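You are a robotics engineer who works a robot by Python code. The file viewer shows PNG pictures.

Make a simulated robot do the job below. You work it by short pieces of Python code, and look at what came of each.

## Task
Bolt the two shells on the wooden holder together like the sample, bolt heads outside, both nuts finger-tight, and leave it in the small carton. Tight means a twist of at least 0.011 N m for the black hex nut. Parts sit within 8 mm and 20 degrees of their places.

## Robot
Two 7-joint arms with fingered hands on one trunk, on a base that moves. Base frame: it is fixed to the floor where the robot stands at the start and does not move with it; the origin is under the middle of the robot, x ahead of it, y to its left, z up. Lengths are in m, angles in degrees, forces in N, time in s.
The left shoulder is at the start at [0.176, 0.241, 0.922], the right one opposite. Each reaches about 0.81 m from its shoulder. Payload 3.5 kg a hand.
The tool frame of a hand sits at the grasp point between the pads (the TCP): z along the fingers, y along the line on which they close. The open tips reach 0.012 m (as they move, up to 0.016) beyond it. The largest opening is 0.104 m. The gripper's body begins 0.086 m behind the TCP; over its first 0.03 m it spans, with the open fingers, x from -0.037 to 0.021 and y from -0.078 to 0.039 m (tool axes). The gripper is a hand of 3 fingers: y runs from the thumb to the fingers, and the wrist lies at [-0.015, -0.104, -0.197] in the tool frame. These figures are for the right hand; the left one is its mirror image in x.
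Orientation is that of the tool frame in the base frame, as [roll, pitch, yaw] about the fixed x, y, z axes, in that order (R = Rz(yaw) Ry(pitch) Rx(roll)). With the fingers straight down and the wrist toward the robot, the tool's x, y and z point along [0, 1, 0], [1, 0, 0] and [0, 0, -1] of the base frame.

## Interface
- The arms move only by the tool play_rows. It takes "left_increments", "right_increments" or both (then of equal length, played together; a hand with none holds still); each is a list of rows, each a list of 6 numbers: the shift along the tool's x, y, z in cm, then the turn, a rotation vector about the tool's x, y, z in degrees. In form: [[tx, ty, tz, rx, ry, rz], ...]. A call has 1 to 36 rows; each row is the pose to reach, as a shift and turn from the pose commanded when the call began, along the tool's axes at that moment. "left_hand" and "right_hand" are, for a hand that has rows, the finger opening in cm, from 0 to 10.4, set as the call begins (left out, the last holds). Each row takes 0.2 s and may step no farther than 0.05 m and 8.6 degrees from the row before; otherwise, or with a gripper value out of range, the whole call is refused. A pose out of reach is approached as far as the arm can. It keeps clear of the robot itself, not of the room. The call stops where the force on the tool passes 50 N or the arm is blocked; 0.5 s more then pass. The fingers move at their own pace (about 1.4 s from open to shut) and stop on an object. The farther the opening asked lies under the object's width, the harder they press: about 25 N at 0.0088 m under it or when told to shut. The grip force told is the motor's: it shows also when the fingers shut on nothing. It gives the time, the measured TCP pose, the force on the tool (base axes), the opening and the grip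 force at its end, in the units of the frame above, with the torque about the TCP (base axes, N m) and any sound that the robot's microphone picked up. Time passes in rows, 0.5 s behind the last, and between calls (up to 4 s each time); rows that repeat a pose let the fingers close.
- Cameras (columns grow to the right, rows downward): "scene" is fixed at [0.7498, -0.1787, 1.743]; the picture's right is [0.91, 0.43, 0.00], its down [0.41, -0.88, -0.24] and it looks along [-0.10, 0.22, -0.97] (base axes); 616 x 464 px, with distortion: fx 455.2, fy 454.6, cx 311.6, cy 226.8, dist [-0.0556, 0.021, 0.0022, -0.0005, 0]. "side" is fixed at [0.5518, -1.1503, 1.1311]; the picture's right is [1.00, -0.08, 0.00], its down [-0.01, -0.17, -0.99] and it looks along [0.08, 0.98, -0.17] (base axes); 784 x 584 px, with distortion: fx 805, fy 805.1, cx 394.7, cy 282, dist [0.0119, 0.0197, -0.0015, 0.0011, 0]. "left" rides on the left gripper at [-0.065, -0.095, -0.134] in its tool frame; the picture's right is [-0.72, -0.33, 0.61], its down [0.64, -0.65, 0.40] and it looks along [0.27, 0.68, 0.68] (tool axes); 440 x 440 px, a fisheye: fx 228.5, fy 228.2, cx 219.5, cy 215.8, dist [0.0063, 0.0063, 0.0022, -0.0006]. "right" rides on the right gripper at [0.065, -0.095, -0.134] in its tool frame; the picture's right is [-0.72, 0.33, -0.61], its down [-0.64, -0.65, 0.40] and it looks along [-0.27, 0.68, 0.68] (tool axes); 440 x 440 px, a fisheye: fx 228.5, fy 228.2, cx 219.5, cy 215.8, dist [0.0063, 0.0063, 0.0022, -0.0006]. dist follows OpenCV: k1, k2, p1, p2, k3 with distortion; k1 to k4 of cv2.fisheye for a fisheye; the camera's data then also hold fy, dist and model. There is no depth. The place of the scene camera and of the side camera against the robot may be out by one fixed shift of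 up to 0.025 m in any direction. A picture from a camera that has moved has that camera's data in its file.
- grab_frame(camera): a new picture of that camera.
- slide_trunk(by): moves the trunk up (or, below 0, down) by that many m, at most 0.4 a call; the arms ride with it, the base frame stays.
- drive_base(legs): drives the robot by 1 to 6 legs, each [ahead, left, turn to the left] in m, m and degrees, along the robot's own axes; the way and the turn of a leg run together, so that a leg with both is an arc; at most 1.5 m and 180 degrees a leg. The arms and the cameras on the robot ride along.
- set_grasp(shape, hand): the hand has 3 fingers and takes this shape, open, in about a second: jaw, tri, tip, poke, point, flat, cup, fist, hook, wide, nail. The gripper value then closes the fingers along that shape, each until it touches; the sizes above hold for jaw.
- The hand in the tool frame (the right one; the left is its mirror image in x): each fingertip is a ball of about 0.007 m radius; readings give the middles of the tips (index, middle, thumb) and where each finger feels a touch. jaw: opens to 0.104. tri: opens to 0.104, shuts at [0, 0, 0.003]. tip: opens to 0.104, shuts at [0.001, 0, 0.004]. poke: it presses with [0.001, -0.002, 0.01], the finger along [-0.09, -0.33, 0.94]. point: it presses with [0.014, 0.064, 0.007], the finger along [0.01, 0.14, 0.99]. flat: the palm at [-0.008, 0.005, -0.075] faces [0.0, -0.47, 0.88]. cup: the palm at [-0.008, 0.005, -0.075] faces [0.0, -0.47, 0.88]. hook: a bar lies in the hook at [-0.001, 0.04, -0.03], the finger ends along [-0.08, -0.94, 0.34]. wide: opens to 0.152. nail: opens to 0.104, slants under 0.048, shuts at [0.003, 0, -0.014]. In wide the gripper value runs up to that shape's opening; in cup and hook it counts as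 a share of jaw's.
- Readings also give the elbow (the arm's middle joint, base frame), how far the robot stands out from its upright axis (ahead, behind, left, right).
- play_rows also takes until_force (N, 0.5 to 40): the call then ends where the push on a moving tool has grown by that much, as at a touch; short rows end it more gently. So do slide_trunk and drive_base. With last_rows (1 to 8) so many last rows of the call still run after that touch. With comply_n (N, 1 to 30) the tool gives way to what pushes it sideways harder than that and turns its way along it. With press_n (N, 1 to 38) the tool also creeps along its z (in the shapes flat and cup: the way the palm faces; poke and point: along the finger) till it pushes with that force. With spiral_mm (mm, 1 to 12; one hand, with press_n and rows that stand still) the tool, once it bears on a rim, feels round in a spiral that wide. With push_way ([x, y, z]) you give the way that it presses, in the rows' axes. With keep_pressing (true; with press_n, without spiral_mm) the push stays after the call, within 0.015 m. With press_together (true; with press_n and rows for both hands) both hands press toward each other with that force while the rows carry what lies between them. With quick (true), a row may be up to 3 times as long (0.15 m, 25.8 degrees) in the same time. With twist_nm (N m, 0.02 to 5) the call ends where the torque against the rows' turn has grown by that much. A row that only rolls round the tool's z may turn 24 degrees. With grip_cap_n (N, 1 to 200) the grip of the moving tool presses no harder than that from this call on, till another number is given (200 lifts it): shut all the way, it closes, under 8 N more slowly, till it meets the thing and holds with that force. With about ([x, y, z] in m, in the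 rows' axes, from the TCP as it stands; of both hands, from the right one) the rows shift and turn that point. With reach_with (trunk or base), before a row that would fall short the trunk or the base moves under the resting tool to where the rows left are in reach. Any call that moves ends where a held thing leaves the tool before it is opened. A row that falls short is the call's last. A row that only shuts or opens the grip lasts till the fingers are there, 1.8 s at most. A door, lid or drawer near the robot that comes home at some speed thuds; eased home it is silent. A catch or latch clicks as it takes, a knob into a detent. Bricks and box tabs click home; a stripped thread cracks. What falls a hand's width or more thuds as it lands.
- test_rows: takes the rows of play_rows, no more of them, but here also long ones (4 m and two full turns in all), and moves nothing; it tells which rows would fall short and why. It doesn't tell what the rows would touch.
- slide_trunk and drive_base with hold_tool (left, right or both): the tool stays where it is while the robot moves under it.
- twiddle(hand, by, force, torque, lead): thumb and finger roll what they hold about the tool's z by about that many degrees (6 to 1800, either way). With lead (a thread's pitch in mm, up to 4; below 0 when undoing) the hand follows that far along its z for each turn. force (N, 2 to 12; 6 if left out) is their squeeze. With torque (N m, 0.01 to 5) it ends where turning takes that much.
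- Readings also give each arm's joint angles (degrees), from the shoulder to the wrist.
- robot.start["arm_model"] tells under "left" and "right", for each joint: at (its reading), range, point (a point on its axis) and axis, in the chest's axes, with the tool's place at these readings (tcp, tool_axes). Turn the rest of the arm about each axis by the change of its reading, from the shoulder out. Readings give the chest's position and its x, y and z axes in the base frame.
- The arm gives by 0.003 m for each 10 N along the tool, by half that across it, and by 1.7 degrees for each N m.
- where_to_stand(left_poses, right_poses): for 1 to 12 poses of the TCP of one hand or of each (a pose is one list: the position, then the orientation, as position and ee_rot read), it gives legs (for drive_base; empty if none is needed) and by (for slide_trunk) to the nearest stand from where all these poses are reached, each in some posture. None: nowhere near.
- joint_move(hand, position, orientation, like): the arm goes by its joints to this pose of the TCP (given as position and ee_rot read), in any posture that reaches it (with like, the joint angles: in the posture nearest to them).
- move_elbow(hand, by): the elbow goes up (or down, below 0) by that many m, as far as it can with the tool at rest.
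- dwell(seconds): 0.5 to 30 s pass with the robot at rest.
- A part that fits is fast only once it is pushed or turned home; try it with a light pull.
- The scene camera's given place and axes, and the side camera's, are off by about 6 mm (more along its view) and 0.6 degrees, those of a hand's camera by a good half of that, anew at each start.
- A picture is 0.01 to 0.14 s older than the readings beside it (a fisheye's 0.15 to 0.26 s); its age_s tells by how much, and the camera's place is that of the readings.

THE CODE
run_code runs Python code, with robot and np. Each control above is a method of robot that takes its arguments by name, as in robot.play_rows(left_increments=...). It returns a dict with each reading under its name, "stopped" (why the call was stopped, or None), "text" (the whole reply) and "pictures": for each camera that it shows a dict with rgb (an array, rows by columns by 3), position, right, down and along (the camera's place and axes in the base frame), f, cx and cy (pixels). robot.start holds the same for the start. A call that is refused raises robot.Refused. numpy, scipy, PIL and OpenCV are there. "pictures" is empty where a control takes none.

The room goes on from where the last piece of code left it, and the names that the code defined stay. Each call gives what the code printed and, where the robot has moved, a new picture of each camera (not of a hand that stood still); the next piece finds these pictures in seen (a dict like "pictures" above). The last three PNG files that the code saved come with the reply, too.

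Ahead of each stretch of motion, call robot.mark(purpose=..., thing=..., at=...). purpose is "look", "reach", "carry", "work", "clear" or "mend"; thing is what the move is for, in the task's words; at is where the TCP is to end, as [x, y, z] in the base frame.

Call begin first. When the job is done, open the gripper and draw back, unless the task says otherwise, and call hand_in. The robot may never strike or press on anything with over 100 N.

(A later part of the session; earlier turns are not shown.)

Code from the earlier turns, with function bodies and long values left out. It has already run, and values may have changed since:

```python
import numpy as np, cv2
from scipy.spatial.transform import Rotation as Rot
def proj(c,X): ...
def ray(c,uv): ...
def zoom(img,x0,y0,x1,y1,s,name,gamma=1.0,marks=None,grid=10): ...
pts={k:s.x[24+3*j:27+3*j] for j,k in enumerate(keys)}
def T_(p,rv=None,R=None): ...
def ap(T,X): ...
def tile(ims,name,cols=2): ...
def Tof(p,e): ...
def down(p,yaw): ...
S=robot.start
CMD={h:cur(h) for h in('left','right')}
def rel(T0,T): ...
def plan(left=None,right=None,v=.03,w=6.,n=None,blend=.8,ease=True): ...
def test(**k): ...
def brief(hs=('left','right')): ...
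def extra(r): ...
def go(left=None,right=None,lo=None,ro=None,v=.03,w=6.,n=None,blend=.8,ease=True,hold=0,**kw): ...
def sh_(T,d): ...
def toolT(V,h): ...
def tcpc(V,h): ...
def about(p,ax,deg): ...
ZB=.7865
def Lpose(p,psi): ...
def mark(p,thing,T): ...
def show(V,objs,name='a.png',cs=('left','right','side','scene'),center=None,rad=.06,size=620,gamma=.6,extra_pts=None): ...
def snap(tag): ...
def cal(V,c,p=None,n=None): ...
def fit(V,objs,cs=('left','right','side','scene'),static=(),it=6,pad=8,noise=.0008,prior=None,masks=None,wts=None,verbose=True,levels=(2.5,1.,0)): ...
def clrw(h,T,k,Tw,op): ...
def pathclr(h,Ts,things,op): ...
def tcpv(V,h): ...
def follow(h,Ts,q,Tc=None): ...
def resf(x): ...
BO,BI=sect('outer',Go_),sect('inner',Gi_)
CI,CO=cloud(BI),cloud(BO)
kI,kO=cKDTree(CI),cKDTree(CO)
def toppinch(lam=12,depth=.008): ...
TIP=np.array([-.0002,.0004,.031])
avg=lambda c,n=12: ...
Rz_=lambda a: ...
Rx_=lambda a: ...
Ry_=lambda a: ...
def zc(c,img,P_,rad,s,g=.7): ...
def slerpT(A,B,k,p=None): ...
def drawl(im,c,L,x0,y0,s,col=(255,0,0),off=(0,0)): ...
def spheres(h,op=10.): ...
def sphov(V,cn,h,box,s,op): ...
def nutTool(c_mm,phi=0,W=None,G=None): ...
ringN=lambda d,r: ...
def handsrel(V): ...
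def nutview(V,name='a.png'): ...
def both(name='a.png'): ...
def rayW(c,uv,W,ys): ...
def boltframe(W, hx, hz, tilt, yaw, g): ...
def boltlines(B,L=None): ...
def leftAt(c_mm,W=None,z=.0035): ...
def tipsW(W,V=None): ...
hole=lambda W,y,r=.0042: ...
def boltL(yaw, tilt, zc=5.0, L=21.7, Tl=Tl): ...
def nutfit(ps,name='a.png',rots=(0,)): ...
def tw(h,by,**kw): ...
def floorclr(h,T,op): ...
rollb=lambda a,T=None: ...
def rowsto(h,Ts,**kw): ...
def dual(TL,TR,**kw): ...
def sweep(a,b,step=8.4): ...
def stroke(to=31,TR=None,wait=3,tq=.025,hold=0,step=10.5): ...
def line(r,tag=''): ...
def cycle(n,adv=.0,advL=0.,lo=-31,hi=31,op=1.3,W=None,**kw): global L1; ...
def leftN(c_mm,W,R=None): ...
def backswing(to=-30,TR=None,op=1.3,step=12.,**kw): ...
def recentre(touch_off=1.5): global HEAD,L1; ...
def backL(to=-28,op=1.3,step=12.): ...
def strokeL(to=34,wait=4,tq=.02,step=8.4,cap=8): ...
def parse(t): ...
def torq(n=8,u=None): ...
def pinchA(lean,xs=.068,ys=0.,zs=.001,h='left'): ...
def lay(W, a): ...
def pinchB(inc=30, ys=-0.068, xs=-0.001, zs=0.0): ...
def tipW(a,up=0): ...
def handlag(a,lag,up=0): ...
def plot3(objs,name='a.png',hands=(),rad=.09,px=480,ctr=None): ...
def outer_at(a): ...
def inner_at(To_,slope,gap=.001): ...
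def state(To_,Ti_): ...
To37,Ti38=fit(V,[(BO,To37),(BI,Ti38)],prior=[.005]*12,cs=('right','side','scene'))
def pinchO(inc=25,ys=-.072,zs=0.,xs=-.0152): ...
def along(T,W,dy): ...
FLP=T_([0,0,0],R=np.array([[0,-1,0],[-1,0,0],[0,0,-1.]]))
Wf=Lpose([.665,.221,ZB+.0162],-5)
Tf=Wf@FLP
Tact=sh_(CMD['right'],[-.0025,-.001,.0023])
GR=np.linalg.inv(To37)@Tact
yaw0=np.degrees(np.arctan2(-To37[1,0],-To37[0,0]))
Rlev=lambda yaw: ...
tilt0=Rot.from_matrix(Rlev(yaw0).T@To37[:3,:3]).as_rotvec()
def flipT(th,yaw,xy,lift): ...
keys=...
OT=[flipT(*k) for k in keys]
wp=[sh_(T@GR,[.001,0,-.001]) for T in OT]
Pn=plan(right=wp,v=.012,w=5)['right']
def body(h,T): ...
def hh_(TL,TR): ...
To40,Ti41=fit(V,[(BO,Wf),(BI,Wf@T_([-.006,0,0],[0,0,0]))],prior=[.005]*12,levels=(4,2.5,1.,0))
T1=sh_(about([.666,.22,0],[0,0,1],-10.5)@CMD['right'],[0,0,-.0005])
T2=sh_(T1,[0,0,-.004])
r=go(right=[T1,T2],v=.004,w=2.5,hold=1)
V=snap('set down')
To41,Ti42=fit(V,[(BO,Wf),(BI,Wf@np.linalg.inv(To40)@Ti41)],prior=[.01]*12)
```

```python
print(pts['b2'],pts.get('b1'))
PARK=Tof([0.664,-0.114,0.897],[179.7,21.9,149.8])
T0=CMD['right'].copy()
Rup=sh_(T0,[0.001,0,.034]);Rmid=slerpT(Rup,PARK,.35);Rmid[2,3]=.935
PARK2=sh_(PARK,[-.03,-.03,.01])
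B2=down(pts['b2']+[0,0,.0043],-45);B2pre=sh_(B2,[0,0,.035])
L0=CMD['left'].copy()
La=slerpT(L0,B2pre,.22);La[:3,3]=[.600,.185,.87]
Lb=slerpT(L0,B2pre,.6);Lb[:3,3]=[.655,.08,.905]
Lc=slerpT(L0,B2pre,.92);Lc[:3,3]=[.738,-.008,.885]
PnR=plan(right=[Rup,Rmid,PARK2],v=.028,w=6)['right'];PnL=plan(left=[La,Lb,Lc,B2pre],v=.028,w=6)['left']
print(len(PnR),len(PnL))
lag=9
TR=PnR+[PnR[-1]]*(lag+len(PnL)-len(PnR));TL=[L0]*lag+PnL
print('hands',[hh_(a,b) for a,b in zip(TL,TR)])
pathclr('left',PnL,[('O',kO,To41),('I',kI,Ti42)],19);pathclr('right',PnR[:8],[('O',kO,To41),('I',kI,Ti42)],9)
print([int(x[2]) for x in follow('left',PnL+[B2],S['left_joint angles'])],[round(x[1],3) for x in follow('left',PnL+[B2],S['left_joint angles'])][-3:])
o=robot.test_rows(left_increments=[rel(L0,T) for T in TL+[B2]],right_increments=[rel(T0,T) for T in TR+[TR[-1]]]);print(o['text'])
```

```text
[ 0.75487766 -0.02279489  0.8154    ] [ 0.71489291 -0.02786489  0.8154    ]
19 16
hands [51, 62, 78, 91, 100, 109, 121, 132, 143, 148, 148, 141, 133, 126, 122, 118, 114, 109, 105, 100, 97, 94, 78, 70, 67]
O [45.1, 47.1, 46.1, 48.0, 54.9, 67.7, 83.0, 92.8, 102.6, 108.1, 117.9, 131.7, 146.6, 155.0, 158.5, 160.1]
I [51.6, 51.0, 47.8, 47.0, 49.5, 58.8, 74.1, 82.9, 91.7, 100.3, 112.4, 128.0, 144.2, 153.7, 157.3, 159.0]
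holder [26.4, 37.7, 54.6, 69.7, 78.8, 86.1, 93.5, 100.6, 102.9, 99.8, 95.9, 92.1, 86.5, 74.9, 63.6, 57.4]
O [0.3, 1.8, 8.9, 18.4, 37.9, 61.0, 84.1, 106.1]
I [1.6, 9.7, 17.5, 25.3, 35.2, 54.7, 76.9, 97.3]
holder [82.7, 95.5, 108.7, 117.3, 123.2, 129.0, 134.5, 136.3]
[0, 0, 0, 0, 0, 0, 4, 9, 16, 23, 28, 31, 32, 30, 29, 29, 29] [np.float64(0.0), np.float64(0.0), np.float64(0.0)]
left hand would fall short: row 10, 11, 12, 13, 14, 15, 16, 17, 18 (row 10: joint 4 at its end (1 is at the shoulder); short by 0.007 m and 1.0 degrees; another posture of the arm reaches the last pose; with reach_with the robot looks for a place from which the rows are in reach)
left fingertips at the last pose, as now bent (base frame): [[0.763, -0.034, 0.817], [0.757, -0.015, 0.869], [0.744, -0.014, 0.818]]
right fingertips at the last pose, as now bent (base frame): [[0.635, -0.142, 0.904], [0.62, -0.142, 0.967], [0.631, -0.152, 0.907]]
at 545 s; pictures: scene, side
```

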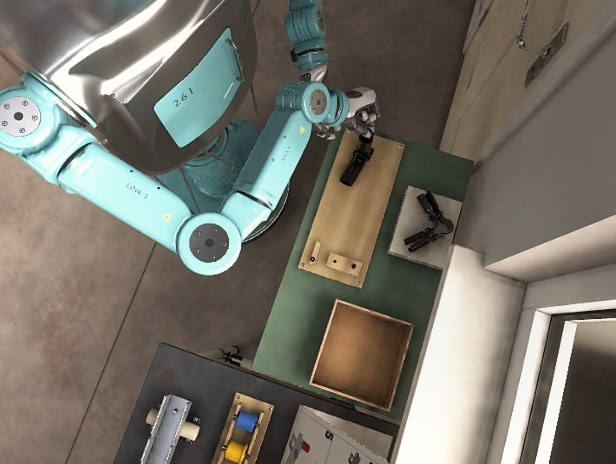

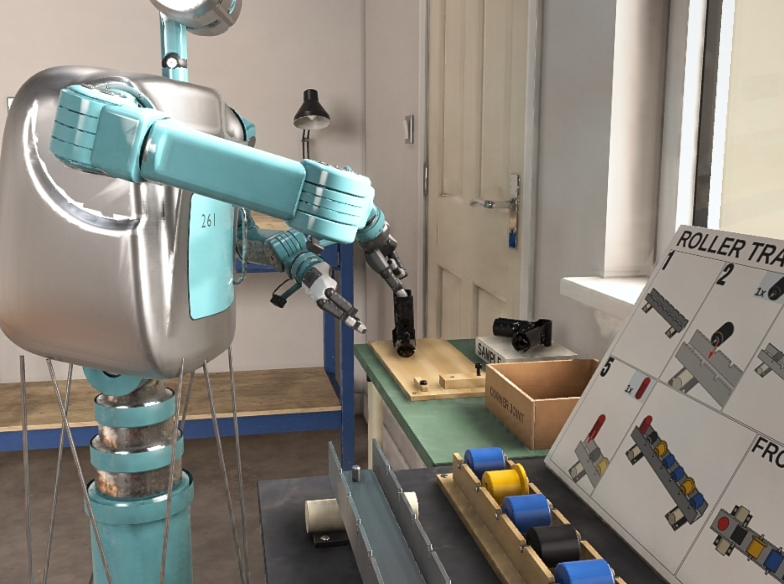

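```python
Lup=down([.61,.15,.85],-80)@Ry_T if False else None
def ori(yaw,lean):  # tool leaning toward the robot by lean
    return Ry_(-lean)@down([0,0,0],yaw)[:3,:3]
La=T_([.606,.165,.838],R=ori(-82,30));Lb=T_([.645,.075,.885],R=ori(-65,12));Lc=T_([.738,-.008,.88],R=ori(-48,2))
print(L0[:3,2],La[:3,2])
PnL=plan(left=[La,Lb,Lc,B2pre],v=.028,w=6)['left']
PnR=[sh_(T0,[0,0,.002]),sh_(T0,[0,0,.003]),sh_(T0,[0,0,.007])]+plan(right=[Rup,Rmid,PARK2],v=.03,w=6)['right'][1:]
lag=11
TR=PnR+[PnR[-1]]*(lag+len(PnL)-len(PnR));TL=[L0]*lag+PnL
print(len(TL),'hands',[hh_(a,b) for a,b in zip(TL,TR)])
pathclr('left',PnL,[('O',kO,To41),('I',kI,Ti42)],19)
print([int(x[2]) for x in follow('left',PnL+[B2],S['left_joint angles'])])
o=robot.test_rows(left_increments=[rel(L0,T) for T in TL+[B2]],right_increments=[rel(T0,T) for T in TR+[TR[-1]]]);print(o['text'])
```

```text
[ 0.7422402  -0.15372492 -0.65226386] [ 0.5        0.        -0.8660254]
28 hands [47, 48, 51, 63, 80, 93, 103, 113, 125, 137, 149, 159, 165, 164, 161, 159, 158, 154, 143, 128, 112, 103, 99, 98, 96, 79, 71, 67]
O [44.3, 43.1, 44.3, 48.1, 47.3, 49.4, 55.1, 63.1, 76.9, 89.6, 99.2, 110.7, 126.2, 143.0, 153.3, 158.0, 160.1]
I [51.9, 51.3, 47.3, 46.0, 46.0, 46.0, 50.4, 56.9, 69.5, 81.2, 91.7, 105.8, 122.9, 140.8, 152.0, 156.9, 159.0]
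holder [22.2, 25.0, 29.3, 34.4, 40.6, 49.4, 59.7, 70.1, 80.1, 85.2, 85.2, 84.3, 83.5, 81.1, 72.6, 62.9, 57.4]
[0, 0, 0, 0, 0, 2, 6, 10, 14, 20, 26, 33, 36, 34, 32, 30, 29, 29]
left hand would fall short: row 13, 14, 15, 16, 17, 18, 19, 20 (row 13: joint 4 at its end (1 is at the shoulder); short by 0.011 m and 4.0 degrees; another posture of the arm reaches the last pose; with reach_with the robot looks for a place from which the rows are in reach)
left fingertips at the last pose, as now bent (base frame): [[0.763, -0.034, 0.817], [0.757, -0.015, 0.869], [0.744, -0.014, 0.818]]
right fingertips at the last pose, as now bent (base frame): [[0.635, -0.142, 0.904], [0.62, -0.142, 0.967], [0.631, -0.152, 0.907]]
at 545 s; pictures: scene, side
```

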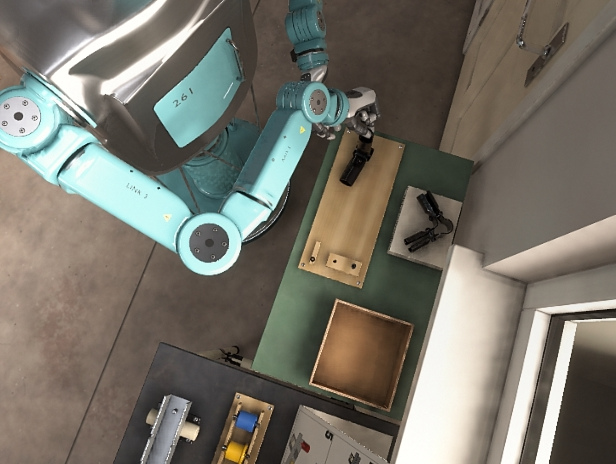

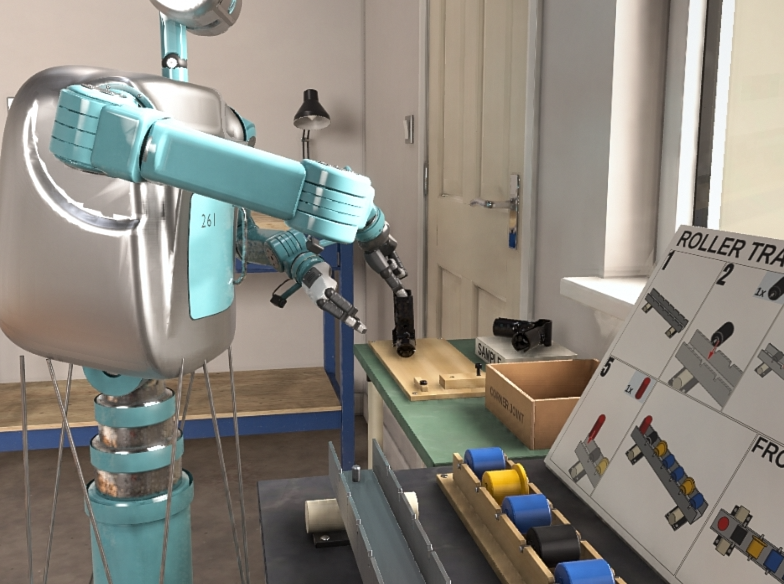

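```python
La=T_([.604,.165,.824],R=L0[:3,:3]);Lb=T_([.645,.065,.868],R=slerpT(L0,B2pre,.45)[:3,:3]);Lc=T_([.738,-.010,.876],R=slerpT(L0,B2pre,.92)[:3,:3])
PnL=plan(left=[La,Lb,Lc,B2pre],v=.028,w=6.5)['left']
lag=11
TR=PnR+[PnR[-1]]*(lag+len(PnL)-len(PnR));TL=[L0]*lag+PnL
print(len(TL),'hands',[hh_(a,b) for a,b in zip(TL,TR)])
pathclr('left',PnL,[('O',kO,To41),('I',kI,Ti42)],19)
print([int(x[2]) for x in follow('left',PnL+[B2],S['left_joint angles'])])
o=robot.test_rows(left_increments=[rel(L0,T) for T in TL+[B2]],right_increments=[rel(T0,T) for T in TR+[TR[-1]]]);print(o['text'])
```

```text
27 hands [47, 48, 51, 63, 80, 93, 103, 113, 125, 137, 149, 158, 163, 162, 157, 148, 141, 134, 120, 105, 93, 89, 87, 94, 78, 70, 67]
O [43.4, 42.0, 45.1, 40.1, 38.6, 40.8, 50.9, 67.0, 82.2, 93.8, 106.6, 122.4, 139.6, 151.6, 157.6, 160.1]
I [52.2, 48.1, 45.3, 40.7, 37.6, 37.4, 46.3, 61.4, 75.5, 88.0, 102.7, 119.6, 137.7, 150.4, 156.5, 159.0]
holder [21.3, 22.3, 23.9, 28.4, 36.3, 45.1, 54.1, 62.8, 68.4, 70.7, 72.6, 74.7, 76.2, 70.8, 62.8, 57.4]
[0, 1, 2, 3, 3, 5, 8, 12, 17, 23, 29, 29, 28, 27, 27, 27, 28]
every row is in reach
left fingertips at the last pose, as now bent (base frame): [[0.763, -0.034, 0.817], [0.757, -0.015, 0.869], [0.744, -0.014, 0.818]]
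right fingertips at the last pose, as now bent (base frame): [[0.635, -0.142, 0.904], [0.62, -0.142, 0.967], [0.631, -0.152, 0.907]]
at 545 s; pictures: scene, side
```

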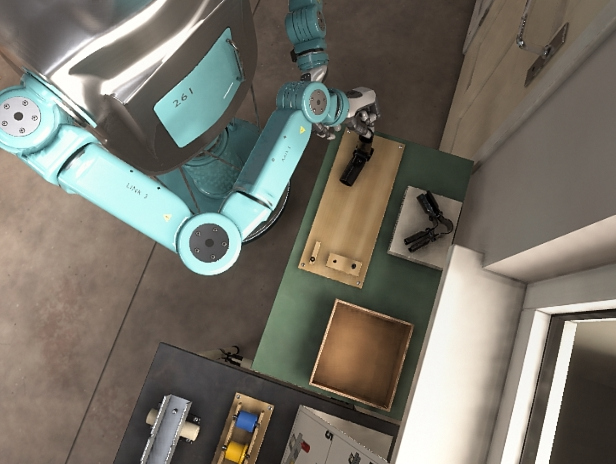

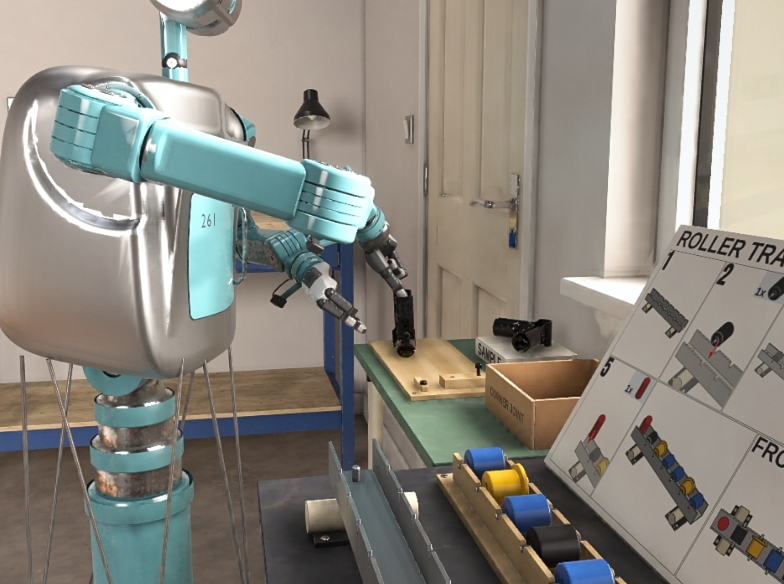

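```python
mark('clear','the bolted shells',TR[6])
r=rowsto('right',TR[:7],right_hand=.9);line(r)
mark('reach','the second bolt',B2)
r=dual(TL[9:],TR[7:len(TL)-2],left_hand=1.9);line(r);extra(r);brief()
V=snap('over bolt 2')
To42,Ti43=fit(V,[(BO,To41),(BI,Ti42)],prior=[.01]*12,cs=('side','scene','right'));state(To42,Ti43);print(np.round(rel(Wf,To42),2))
cL=cal(V,'left');cS=cal(V,'side');cR=cal(V,'right');P_=np.array([pts['b2']+[0,0,.003]])
tp=ap(tcpc(V,'left'),np.array(S['left_fingertips'])[[0,2]]);print(tp.round(4),tp.mean(0)-pts['b2'])
tile([zc(cL,avg('left',8),np.r_[P_,tp],45,7),zc(cS,avg('side',6),np.r_[P_,tp],35,9),zc(cR,avg('right',6),np.r_[P_,tp],45,7)],'a.png',3)
```

```text
t 547.0
  + right joints allow a turn about the tool's z of : [80.0, -120.0]
 547.0 FL [-0.2, 0.3, -0.3] FR [0.2, 0.4, 0.2] g 0.1 0.1 L None R None
 551.0 FL [0.5, -0.8, -0.1] FR [0.8, 0.9, -0.1] g 0.1 0.0 L None R None
  + left joints allow a turn about the tool's z of : [70.0, -80.0]
  + right joints allow a turn about the tool's z of : [100.0, -220.0]
left pos [0.7534, -0.0244, 0.8569] rot [-180.0, 0.2, 45.1] F [0.5, -0.8, -0.1] M [-0.02, -0.01, 0.03] open 0.0198 grip 0.1 
   tips [[-0.0002, 0.0168, 0.0046], [0.0082, -0.0039, -0.0475], [0.0001, -0.0181, 0.0027]] q [56.4, -2.9, -46.8, 82.8, 21.7, -80.5, 19.0] err(tool mm,deg) [-2.2  0.1 -2.2 -0.  -0.2 -0.1]
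right pos [0.6342, -0.1472, 0.9085] rot [179.5, 21.9, 149.7] F [0.8, 0.9, -0.1] M [0.02, -0.05, -0.01] open 0.0117 grip 0.0 
   tips [[0.0015, 0.0123, 0.0038], [-0.0094, -0.0041, -0.047], [-0.0003, -0.0129, 0.0036]] q [87.7, 70.3, -87.4, 128.4, 68.7, -44.3, -15.2] err(tool mm,deg) [-2.2 -2.7 -0.7 -0.2 -0.   0.1]
over bolt 2 96 left cam-cmd [-1.9  0.3  1. ] read-cmd [-1.5 -1.6  2.2] rot [ 0.  -0.2 -0. ]
over bolt 2 96 right cam-cmd [ 0.9 -2.8  0.9] read-cmd [ 0.2 -3.2  1.5] rot [-0.1 -0.1  0.1]
fit 615.7 moved [-2.   3.4 -0.9 -0.5  3.2 -0.4 -2.5 -0.2  0.6 -0.9  4.   1.8] cam offs [-0.6  0.5  0.4]
rel [-1.  -0.3 -0.1 -1.1  0.6  3.3]
O [[0.018, 0.079, -0.997, 0.669], [-0.022, 0.997, 0.078, 0.221], [1.0, 0.021, 0.019, 0.803]]
I [[0.033, 0.096, -0.995, 0.67], [0.034, 0.995, 0.098, 0.219], [0.999, -0.037, 0.029, 0.793]]
inner hole in outer [19.  -8.3 -1.5] min z -1.0 11.4
[ 0.07  0.08 -0.43  0.5   1.12 -1.19]
[[ 0.7647 -0.0346  0.8511]
 [ 0.7403 -0.0097  0.853 ]] [-0.00236529  0.00068311  0.0366439 ]
at 551 s; pictures: scene, right, left, side, a.png
```

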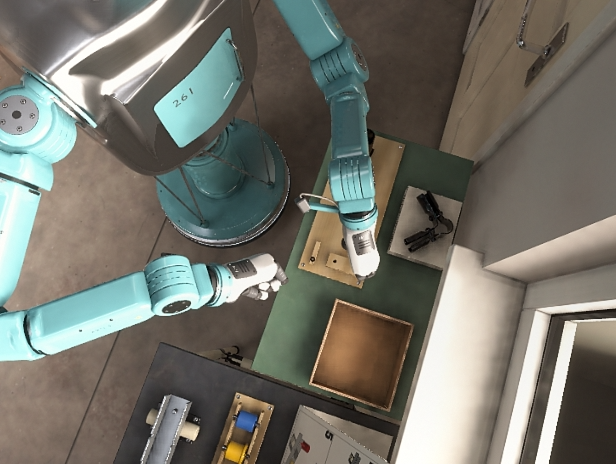

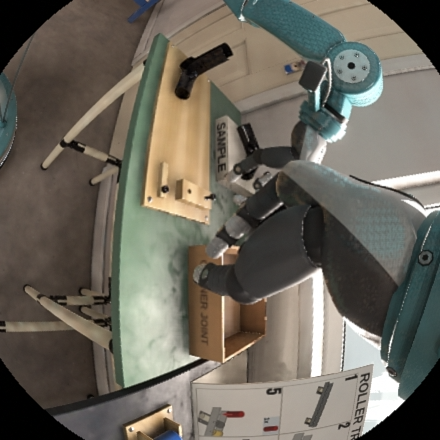

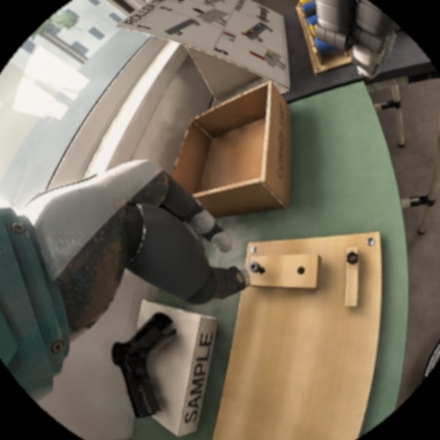

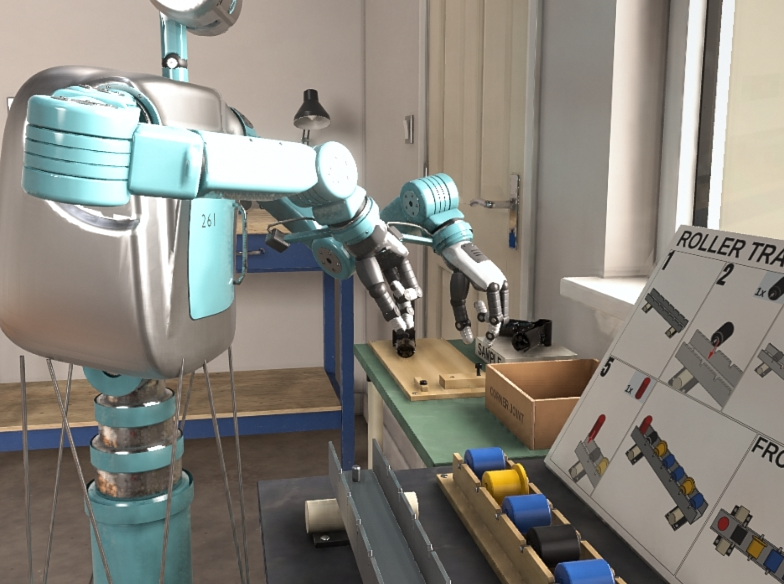

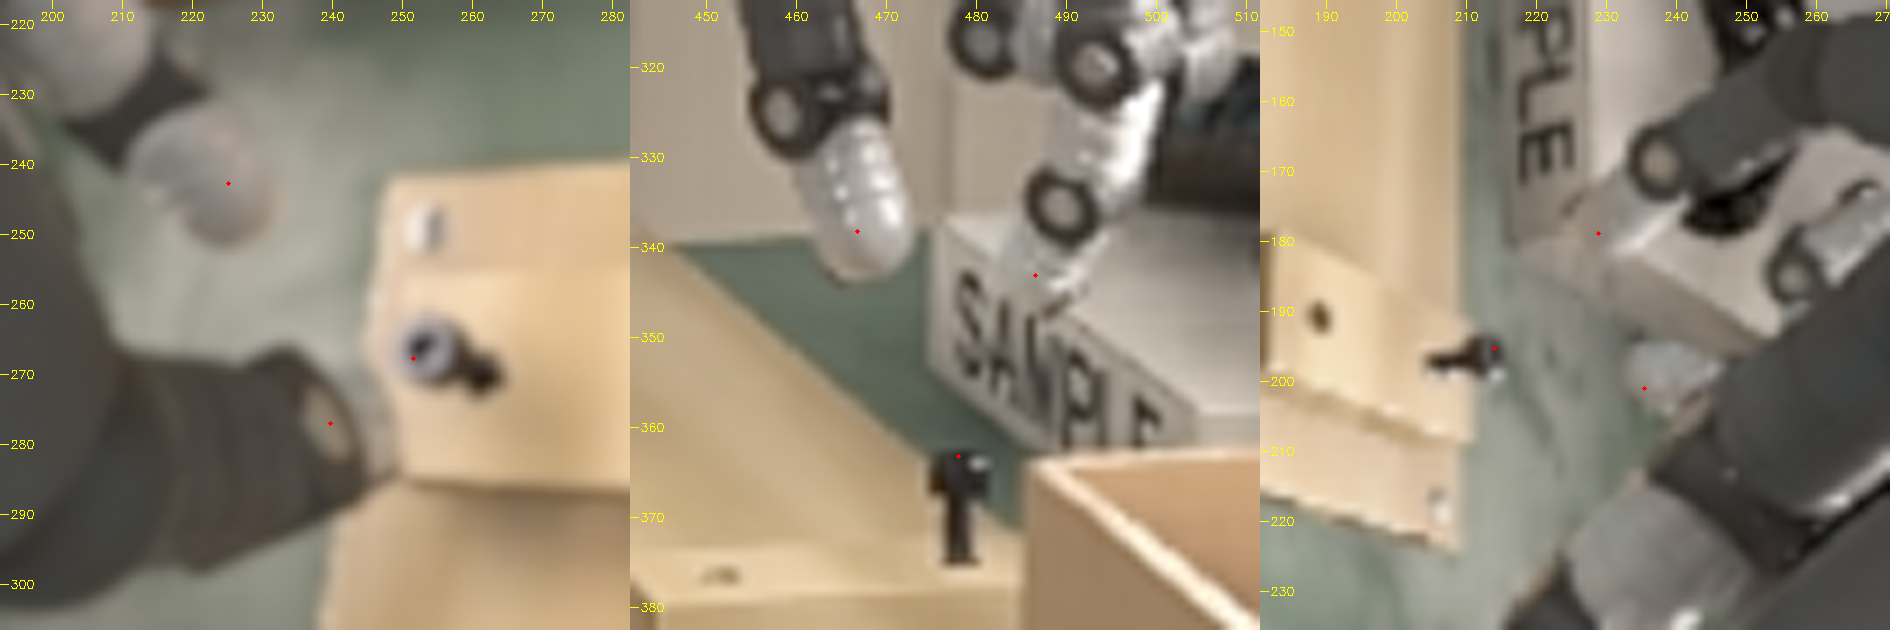

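```python
o,d=ray(cL,(253.0,266.3));bt=o+d*(.8184-o[2])/d[2];print(bt,(bt-pts['b2'])*1000)
Tc=tcpc(V,'left');mid=ap(Tc,[-.0002,-.0005,0]);e1=bt-mid;e2=pts['b2']-ap(toolT(V,'left'),[-.0002,-.0005,0]);print('cam',e1*1000,'read',e2*1000)
us=proj(cS,tp);print(us.mean(0),proj(cS,[pts['b2']+[0,0,.0366]]))
e=.6*e1+.4*e2
B2=sh_(CMD['left'],[e[0],e[1],0]);B2[2,3]=pts['b2'][2]+.0050-.0012
mark('reach','the second bolt',B2)
r=go(left=B2,v=.008,w=3,until_force=3)
V=snap('at bolt 2')
cL=cal(V,'left');cS=cal(V,'side');cR=cal(V,'right');P_=np.array([pts['b2']+[0,0,.003]])
tp=ap(tcpc(V,'left'),np.array(S['left_fingertips'])[[0,2]]);print(tp.round(4),tp.mean(0)-pts['b2'])
tile([zc(cL,avg('left',8),np.r_[P_,tp],32,10),zc(cS,avg('side',6),np.r_[P_,tp],26,12),zc(cR,avg('right',6),np.r_[P_,tp],26,12)],'a.png',3)
```

```text
[ 0.75382385 -0.02426201  0.8184    ] [-1.05381276 -1.46711605  3.        ]
cam [  1.29962991  -1.94806768 -37.29447733] read [  1.97300302   1.39383867 -41.50069813]
[476.63987017 340.62684142] [[478.24438458 340.70464964]]
t 553.1
  + left joints allow a turn about the tool's z of : [70.0, -80.0]
left pos [0.7557, -0.024, 0.8207] rot [180.0, 0.2, 45.0] F [0.6, 1.3, -0.7] M [0.01, 0.02, 0.0] open 0.0198 grip 0.1 
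   tips [[-0.0002, 0.0168, 0.0046], [0.0082, -0.0039, -0.0475], [0.0001, -0.0181, 0.0027]] q [55.1, -1.3, -50.4, 79.3, 22.0, -74.0, 20.2] err(tool mm,deg) [-0.9 -0.1 -1.5 -0.  -0.2  0. ]
at bolt 2 97 left cam-cmd [-1.7  1.   2.6] read-cmd [-0.7 -0.6  1.5] rot [-0.1 -0.3 -0. ]
at bolt 2 97 right cam-cmd [ 0.9 -2.8  1. ] read-cmd [ 0.1 -3.2  1.5] rot [-0.1 -0.1  0.1]
[[ 0.7665 -0.0345  0.8172]
 [ 0.742  -0.0096  0.819 ]] [-0.00060526  0.00077388  0.00271564]
at 553 s; pictures: scene, left, side, a.png
```

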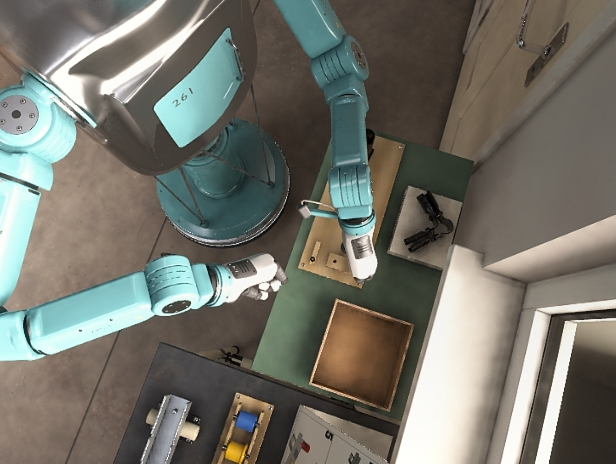

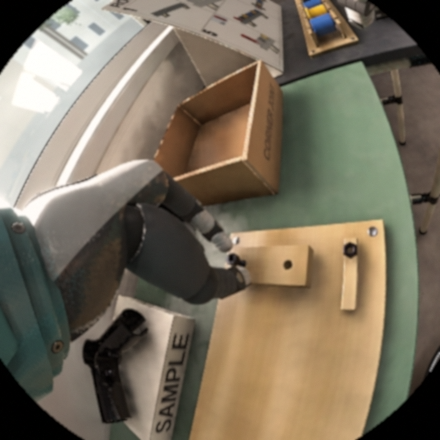

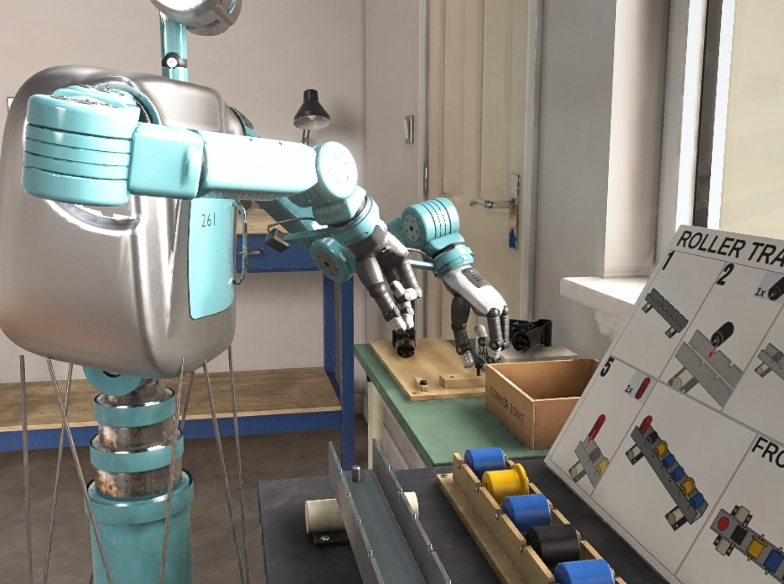

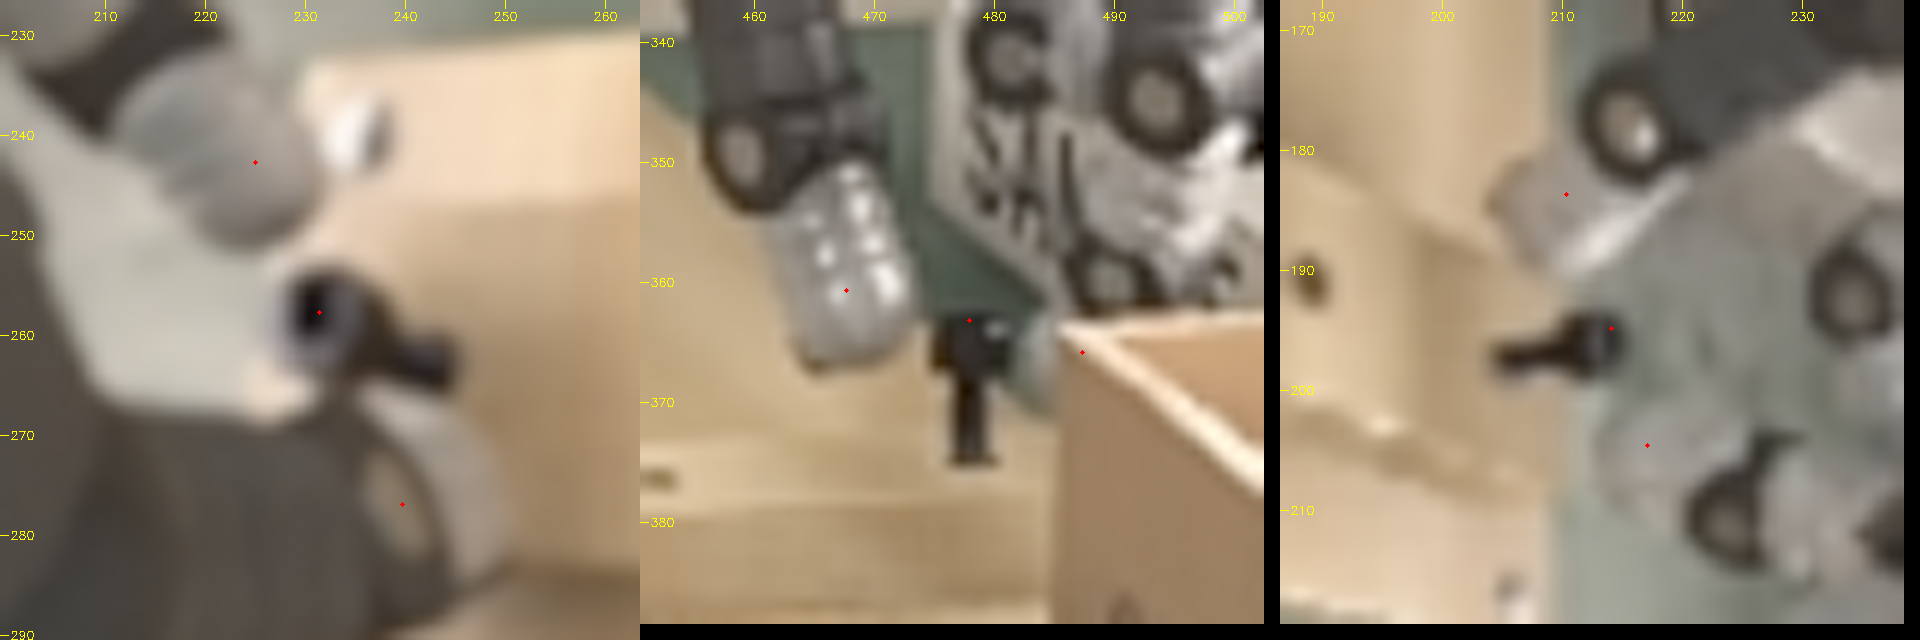

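```python
B2b=sh_(B2,[.0003,-.0003,-.0017])
r=rowsto('left',[B2b])
r=rowsto('left',[B2b],left_hand=0,grip_cap_n=10);line(r);print(r['left_opening'],r['left_fingertips'],r['left_position'])
if r.get('left_touch') and r['left_touch'][0] and r['left_touch'][2]:
    up=sh_(B2b,[0,0,.033]);mark('carry','the second bolt, out of its block',up)
    r=go(left=up,v=.009,w=3);line(r)
V=snap('bolt 2 lifted')
cL=cal(V,'left');cS=cal(V,'side');cR=cal(V,'right')
Bg=tcpc(V,'left')@T_([-.0002,-.0005,.008],[0,0,0])
ims=[]
for c,nm,rad,s_ in((cL,'left',32,10),(cS,'side',26,12),(cR,'right',26,12)):
    u=proj(c,ap(Bg,[0,0,.008]))[0].astype(int);im=zoom(avg(nm,8),u[0]-rad,u[1]-rad,u[0]+rad,u[1]+rad,s_,None,.7);ims.append(drawl(im,c,boltlines(Bg),u[0]-rad,u[1]-rad,s_))
tile(ims,'a.png',3)
```

```text
t 553.6
  + left joints allow a turn about the tool's z of : [70.0, -70.0]
t 554.8
  + left_mean force : [-0.12, 0.0, 0.1]
  + left_touch : [[-0.0011, 0.0039, 0.0037], None, [-0.0002, -0.0047, 0.0031]]
  + right_mean force : [-0.08, 0.06, -0.22]
  + left joints allow a turn about the tool's z of : [70.0, -70.0]
 554.8 FL [-0.12, 0.0, 0.1] FR [-0.08, 0.06, -0.22] g 9.7 0.1 L [[-1, 4, 4], None, [0, -5, 3]] R None
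0.0082 [[-0.0019, 0.0086, 0.0043], [0.008, -0.0047, -0.0497], [0.0001, -0.0112, 0.0024]] [0.756, -0.0254, 0.8187]
t 556.3
  + left_touch : [[-0.0002, 0.0047, 0.0041], None, [0.0001, -0.0043, 0.0031]]
  + left joints allow a turn about the tool's z of : [70.0, -80.0]
left pos [0.7559, -0.0236, 0.8518] rot [179.9, 0.3, 45.0] F [0.5, 0.4, -0.5] M [-0.03, 0.0, -0.05] open 0.0071 grip 9.8 
   tips [[-0.0019, 0.0086, 0.0043], [0.0078, -0.0035, -0.0586], [-0.0006, -0.01, 0.0026]] q [57.5, -1.7, -49.0, 81.6, 23.3, -78.3, 20.3] err(tool mm,deg) [-0.5 -0.7 -1.3 -0.1 -0.3 -0. ]
 556.3 FL [0.5, 0.4, -0.5] FR [0.0, 0.2, 1.0] g 9.8 0.1 L [[0, 5, 4], None, [0, -4, 3]] R None
bolt 2 lifted 98 left cam-cmd [-1.  -1.   1.2] read-cmd [-0.8  0.1  1.3] rot [-0.3 -0.3 -0. ]
bolt 2 lifted 98 right cam-cmd [ 0.9 -2.8  1. ] read-cmd [ 0.2 -3.2  1.5] rot [-0.1 -0.1  0.1]
at 556 s; pictures: scene, left, side, a.png
```

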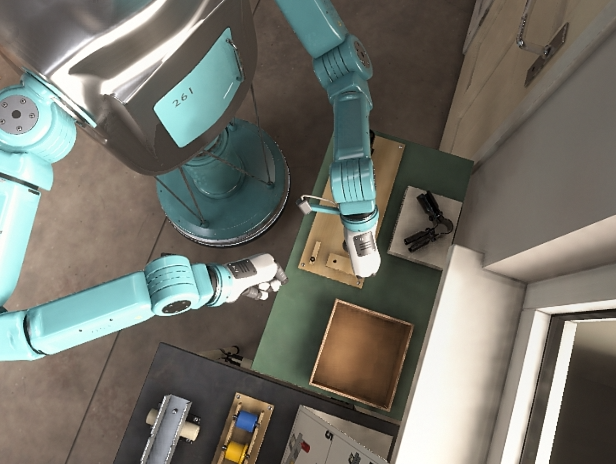

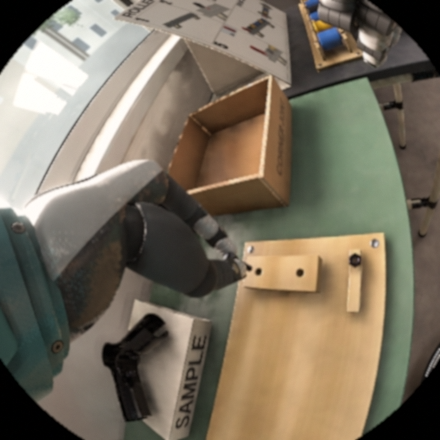

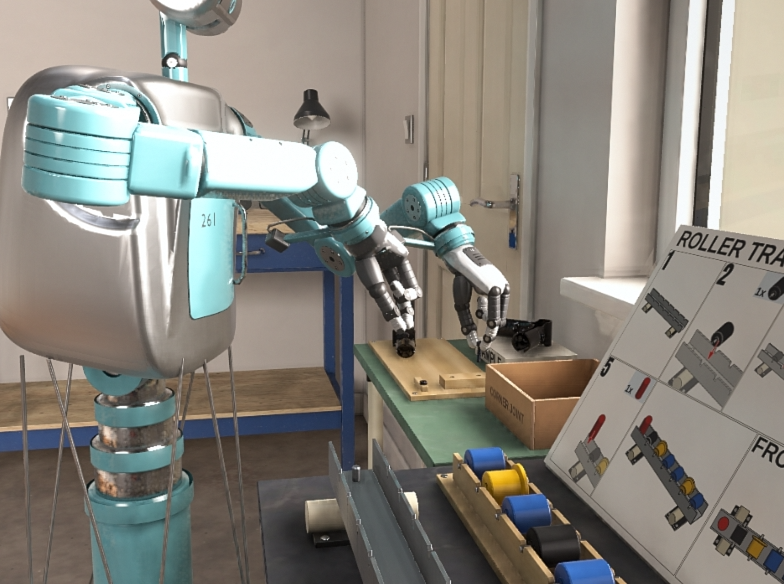

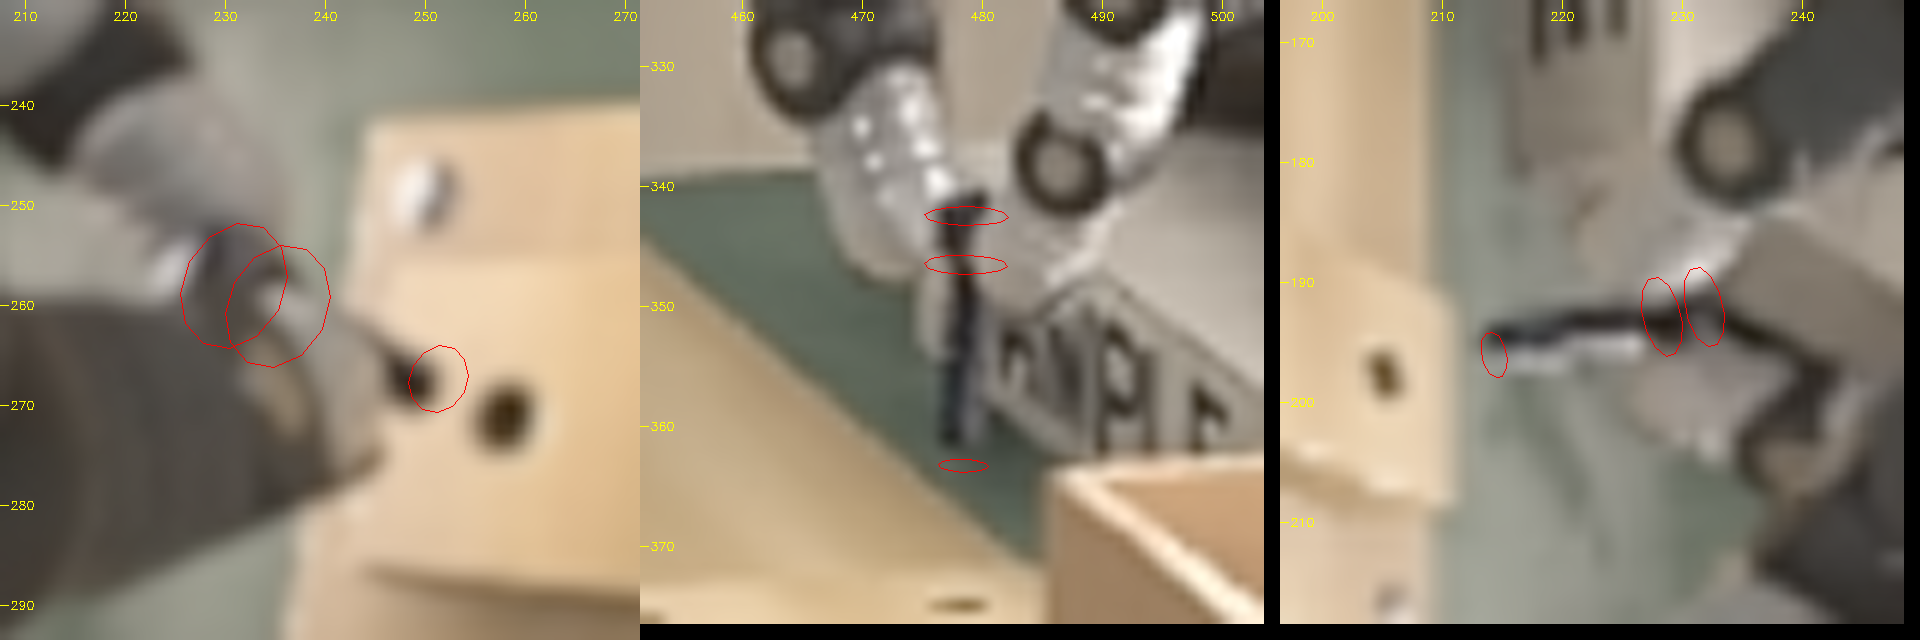

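```python
W=Lpose([.668,.2205,ZB+.017],-4.5)
Tig=W@T_([-.008,.001,-.002],[0,0,0])
Lpre=leftAt([28.7,52,0],W)
L0=CMD['left'].copy()
def lp(u,p):T=slerpT(L0,Lpre,u);T[:3,3]=p;return T
wpL=[lp(.08,[.745,.03,.915]),lp(.25,[.725,.16,.945]),lp(.55,[.70,.29,.935]),lp(.88,[.678,.305,.862]),Lpre]
PnL=plan(left=wpL,v=.032,w=7)['left']
GT=toppinch(14,.008)
Rpre=sh_(Tig@GT,[0,0,.030])
R0=CMD['right'].copy();Rm=slerpT(R0,Rpre,.75);Rm[:3,3]=[.655,.14,.925]
PnR=plan(right=[Rm,Rpre],v=.03,w=6)['right']
n=len(PnL)+3;TL=PnL+[PnL[-1]]*3;TR=[R0]*(n-len(PnR))+PnR
print(n,len(PnR),'hands',[hh_(a,b) for a,b in zip(TL,TR)])
pathclr('left',PnL,[('O',kO,W)],8);print('tip',[round(float(kO.query(ap(np.linalg.inv(W)@T,TIP))[0])*1000) for T in PnL])
pathclr('right',PnR,[('O',kO,W),('I',kI,Tig)],10)
print([int(x[2]) for x in follow('left',PnL,S['left_joint angles'])])
o=robot.test_rows(left_increments=[rel(L0,T) for T in TL],right_increments=[rel(R0,T) for T in TR]);print(o['text'])
T=Tig@GT
for op in(1.5,10):print(op,clrw('right',T,kO,W,op),clrw('right',T,kI,Tig,op))
```

```text
24 15 hands [72, 85, 105, 134, 167, 192, 218, 244, 269, 287, 298, 302, 298, 282, 259, 238, 218, 195, 170, 146, 120, 97, 81, 74]
O [164.8, 161.1, 156.6, 153.0, 145.7, 136.4, 113.2, 92.4, 71.7, 53.7, 46.8, 52.0, 60.8, 59.7, 55.6, 55.2, 56.8, 51.9, 42.1, 35.4, 33.0]
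holder [58.9, 70.3, 87.2, 108.1, 121.7, 128.7, 135.4, 142.1, 145.2, 143.7, 141.5, 139.3, 134.0, 121.8, 106.7, 91.8, 76.9, 50.6, 29.6, 15.6, 8.7]
tip [179, 172, 164, 156, 145, 132, 124, 107, 82, 58, 40, 37, 42, 40, 36, 36, 37, 31, 21, 17, 16]
O [269.6, 255.6, 235.2, 213.6, 192.1, 171.6, 152.1, 135.5, 123.1, 104.5, 81.0, 56.6, 33.5, 18.8, 12.7]
I [264.4, 250.0, 229.1, 207.2, 185.1, 164.0, 143.4, 125.6, 111.9, 92.3, 69.6, 45.7, 25.4, 18.0, 17.7]
holder [110.6, 111.6, 113.2, 115.0, 116.7, 118.5, 120.2, 122.0, 123.7, 125.5, 126.1, 121.7, 113.9, 108.6, 106.0]
[24, 28, 33, 38, 40, 34, 29, 25, 22, 20, 20, 21, 23, 25, 28, 31, 35, 39, 41, 39, 36]
every row is in reach
left fingertips at the last pose, as now bent (base frame): [[0.681, 0.27, 0.834], [0.674, 0.334, 0.825], [0.662, 0.274, 0.833]]
right fingertips at the last pose, as now bent (base frame): [[0.667, 0.216, 0.902], [0.663, 0.201, 0.954], [0.666, 0.191, 0.903]]
1.5 -0.9 -0.1
10 -2.5 3.8
at 556 s; pictures: scene, side
```

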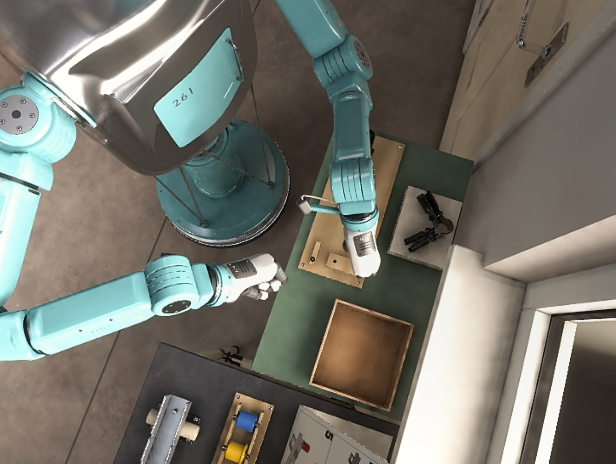

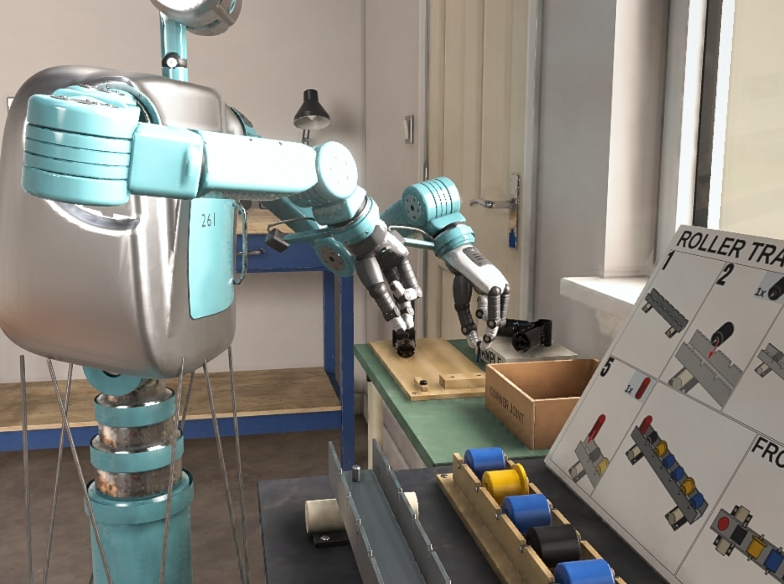

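```python
for lam in(14,8,3,-3):
    for dep in(.006,.008):
        T=Tig@toppinch(lam,dep)
        print(lam,dep,[(op,clrw('right',T,kO,W,op),clrw('right',T,kI,Tig,op)) for op in(1.5,8)],'marg',int(follow('right',PnR+[T],S['right_joint angles'])[-1][2]))
```

```text
14 0.006 [(1.5, 0.4, -0.1), (8, -1.2, 3.1)] marg 28
14 0.008 [(1.5, -0.9, -0.1), (8, -2.1, 3.1)] marg 28
8 0.006 [(1.5, 1.9, -0.1), (8, 0.0, 3.1)] marg 27
8 0.008 [(1.5, 0.8, -0.1), (8, -0.7, 3.1)] marg 27
3 0.006 [(1.5, 2.9, -0.1), (8, 0.8, 3.1)] marg 26
3 0.008 [(1.5, 1.9, -0.1), (8, 0.0, 3.1)] marg 26
-3 0.006 [(1.5, 3.6, -0.1), (8, 1.3, 3.1)] marg 24
-3 0.008 [(1.5, 2.7, -0.1), (8, 0.4, 3.1)] marg 24
at 556 s; pictures: none, as the robot has not moved
```

```python
GT=toppinch(3,.0075)
Rpre=sh_(Tig@GT,[0,0,.031])
Rm=slerpT(R0,Rpre,.75);Rm[:3,3]=[.657,.14,.925]
PnR=plan(right=[Rm,Rpre],v=.03,w=6)['right']
n=len(PnL)+3;TL=PnL+[PnL[-1]]*3;TR=[R0]*(n-len(PnR))+PnR
print(min(hh_(a,b) for a,b in zip(TL,TR)))
mark('carry','the second bolt, to its hole in the outer shell',Lpre)
r=dual(TL,TR,right_hand=.8);line(r);extra(r);brief()
V=snap('pre insert 2')
To43,Ti44=fit(V,[(BO,W),(BI,Tig)],prior=[.1,.02,.02,.02,.3,.3]+[.01]*6);state(To43,Ti44);print(np.round(rel(W,To43),2))
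tipsW(Ti44,V);print('tip in outer',(ap(np.linalg.inv(To43)@tcpv(V,'left'),TIP)*1000).round(1))
show(V,[ap(To43,BO),ap(Ti44,BI)],'a.png',rad=.075,extra_pts=ap(tcpv(V,'left'),TIP))
```

```text
72
 561.6 FL [-0.7, 0.1, -0.3] FR [-0.1, 0.2, -0.6] g 10.0 0.1 L [[-1, 5, 4], None, [-1, -5, 2]] R None
  + left_touch : [[-0.0007, 0.0051, 0.0037], None, [-0.0008, -0.0049, 0.0024]]
  + left joints allow a turn about the tool's z of : [90.0, -190.0]
  + right joints allow a turn about the tool's z of : [130.0, -60.0]
left pos [0.6718, 0.274, 0.8321] rot [136.0, 89.8, 41.6] F [-0.7, 0.1, -0.3] M [0.01, -0.04, -0.01] open 0.0071 grip 10.0 
   tips [[-0.0019, 0.0086, 0.0043], [0.0078, -0.0035, -0.0586], [-0.0014, -0.0103, 0.0028]] q [-7.6, 14.5, 15.2, 100.0, 110.5, -57.5, -4.7] err(tool mm,deg) [ 0.1 -1.2  1.9 -0.1  0.1  0.1]
right pos [0.6666, 0.2037, 0.9091] rot [-180.0, 2.8, 175.6] F [-0.1, 0.2, -0.6] M [-0.01, -0.04, -0.01] open 0.0067 grip 0.1 
   tips [[0.0016, 0.0104, 0.0045], [-0.0094, -0.0041, -0.047], [0.0006, -0.0116, 0.0022]] q [89.2, 4.8, -84.8, 87.9, 87.1, -57.5, -18.2] err(tool mm,deg) [ 1.6 -3.1 -4.4 -0.   0.2 -0.1]
pre insert 2 99 left cam-cmd [-1.7 -0.8  0.1] read-cmd [-1.4 -1.8 -0.1] rot [-0.1  0.1  0. ]
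pre insert 2 99 right cam-cmd [-3.4 -1.5  4.4] read-cmd [-2.1 -2.9  4.3] rot [-0.   0.2  0.1]
fit 397.9 moved [-0.2 -2.2 -0.8  0.6 -0.7 -0.1 -2.7 -0.3 -0.6 -0.6 -1.7  1.1] cam offs [ 1.1  0.1  0.2  0.5 -0.1  0.3]
rel [-1.1  0.2 -0.3 -1.3 -1.2  1.4]
O [[-0.014, 0.067, -0.998, 0.669], [-0.0, 0.998, 0.067, 0.218], [1.0, 0.001, -0.014, 0.803]]
I [[-0.032, 0.09, -0.995, 0.672], [0.025, 0.996, 0.089, 0.22], [0.999, -0.022, -0.034, 0.792]]
inner hole in outer [17.8 -4.3 -1.9] min z 0.3 9.9
[-0.02 -0.22 -0.08  0.68 -0.79 -0.06]
left tips [[42.9, 49.3, -6.1], [43.1, 50.6, 12.8]] TCP [41.4 53.6  2.6]
right tips [[112.5, -8.0, 2.1], [114.3, -30.0, 0.9]] TCP [116.8 -18.4   0.5]
tip in outer [29.2 26.  -0.6]
at 562 s; pictures: scene, right, left, side, a.png
```

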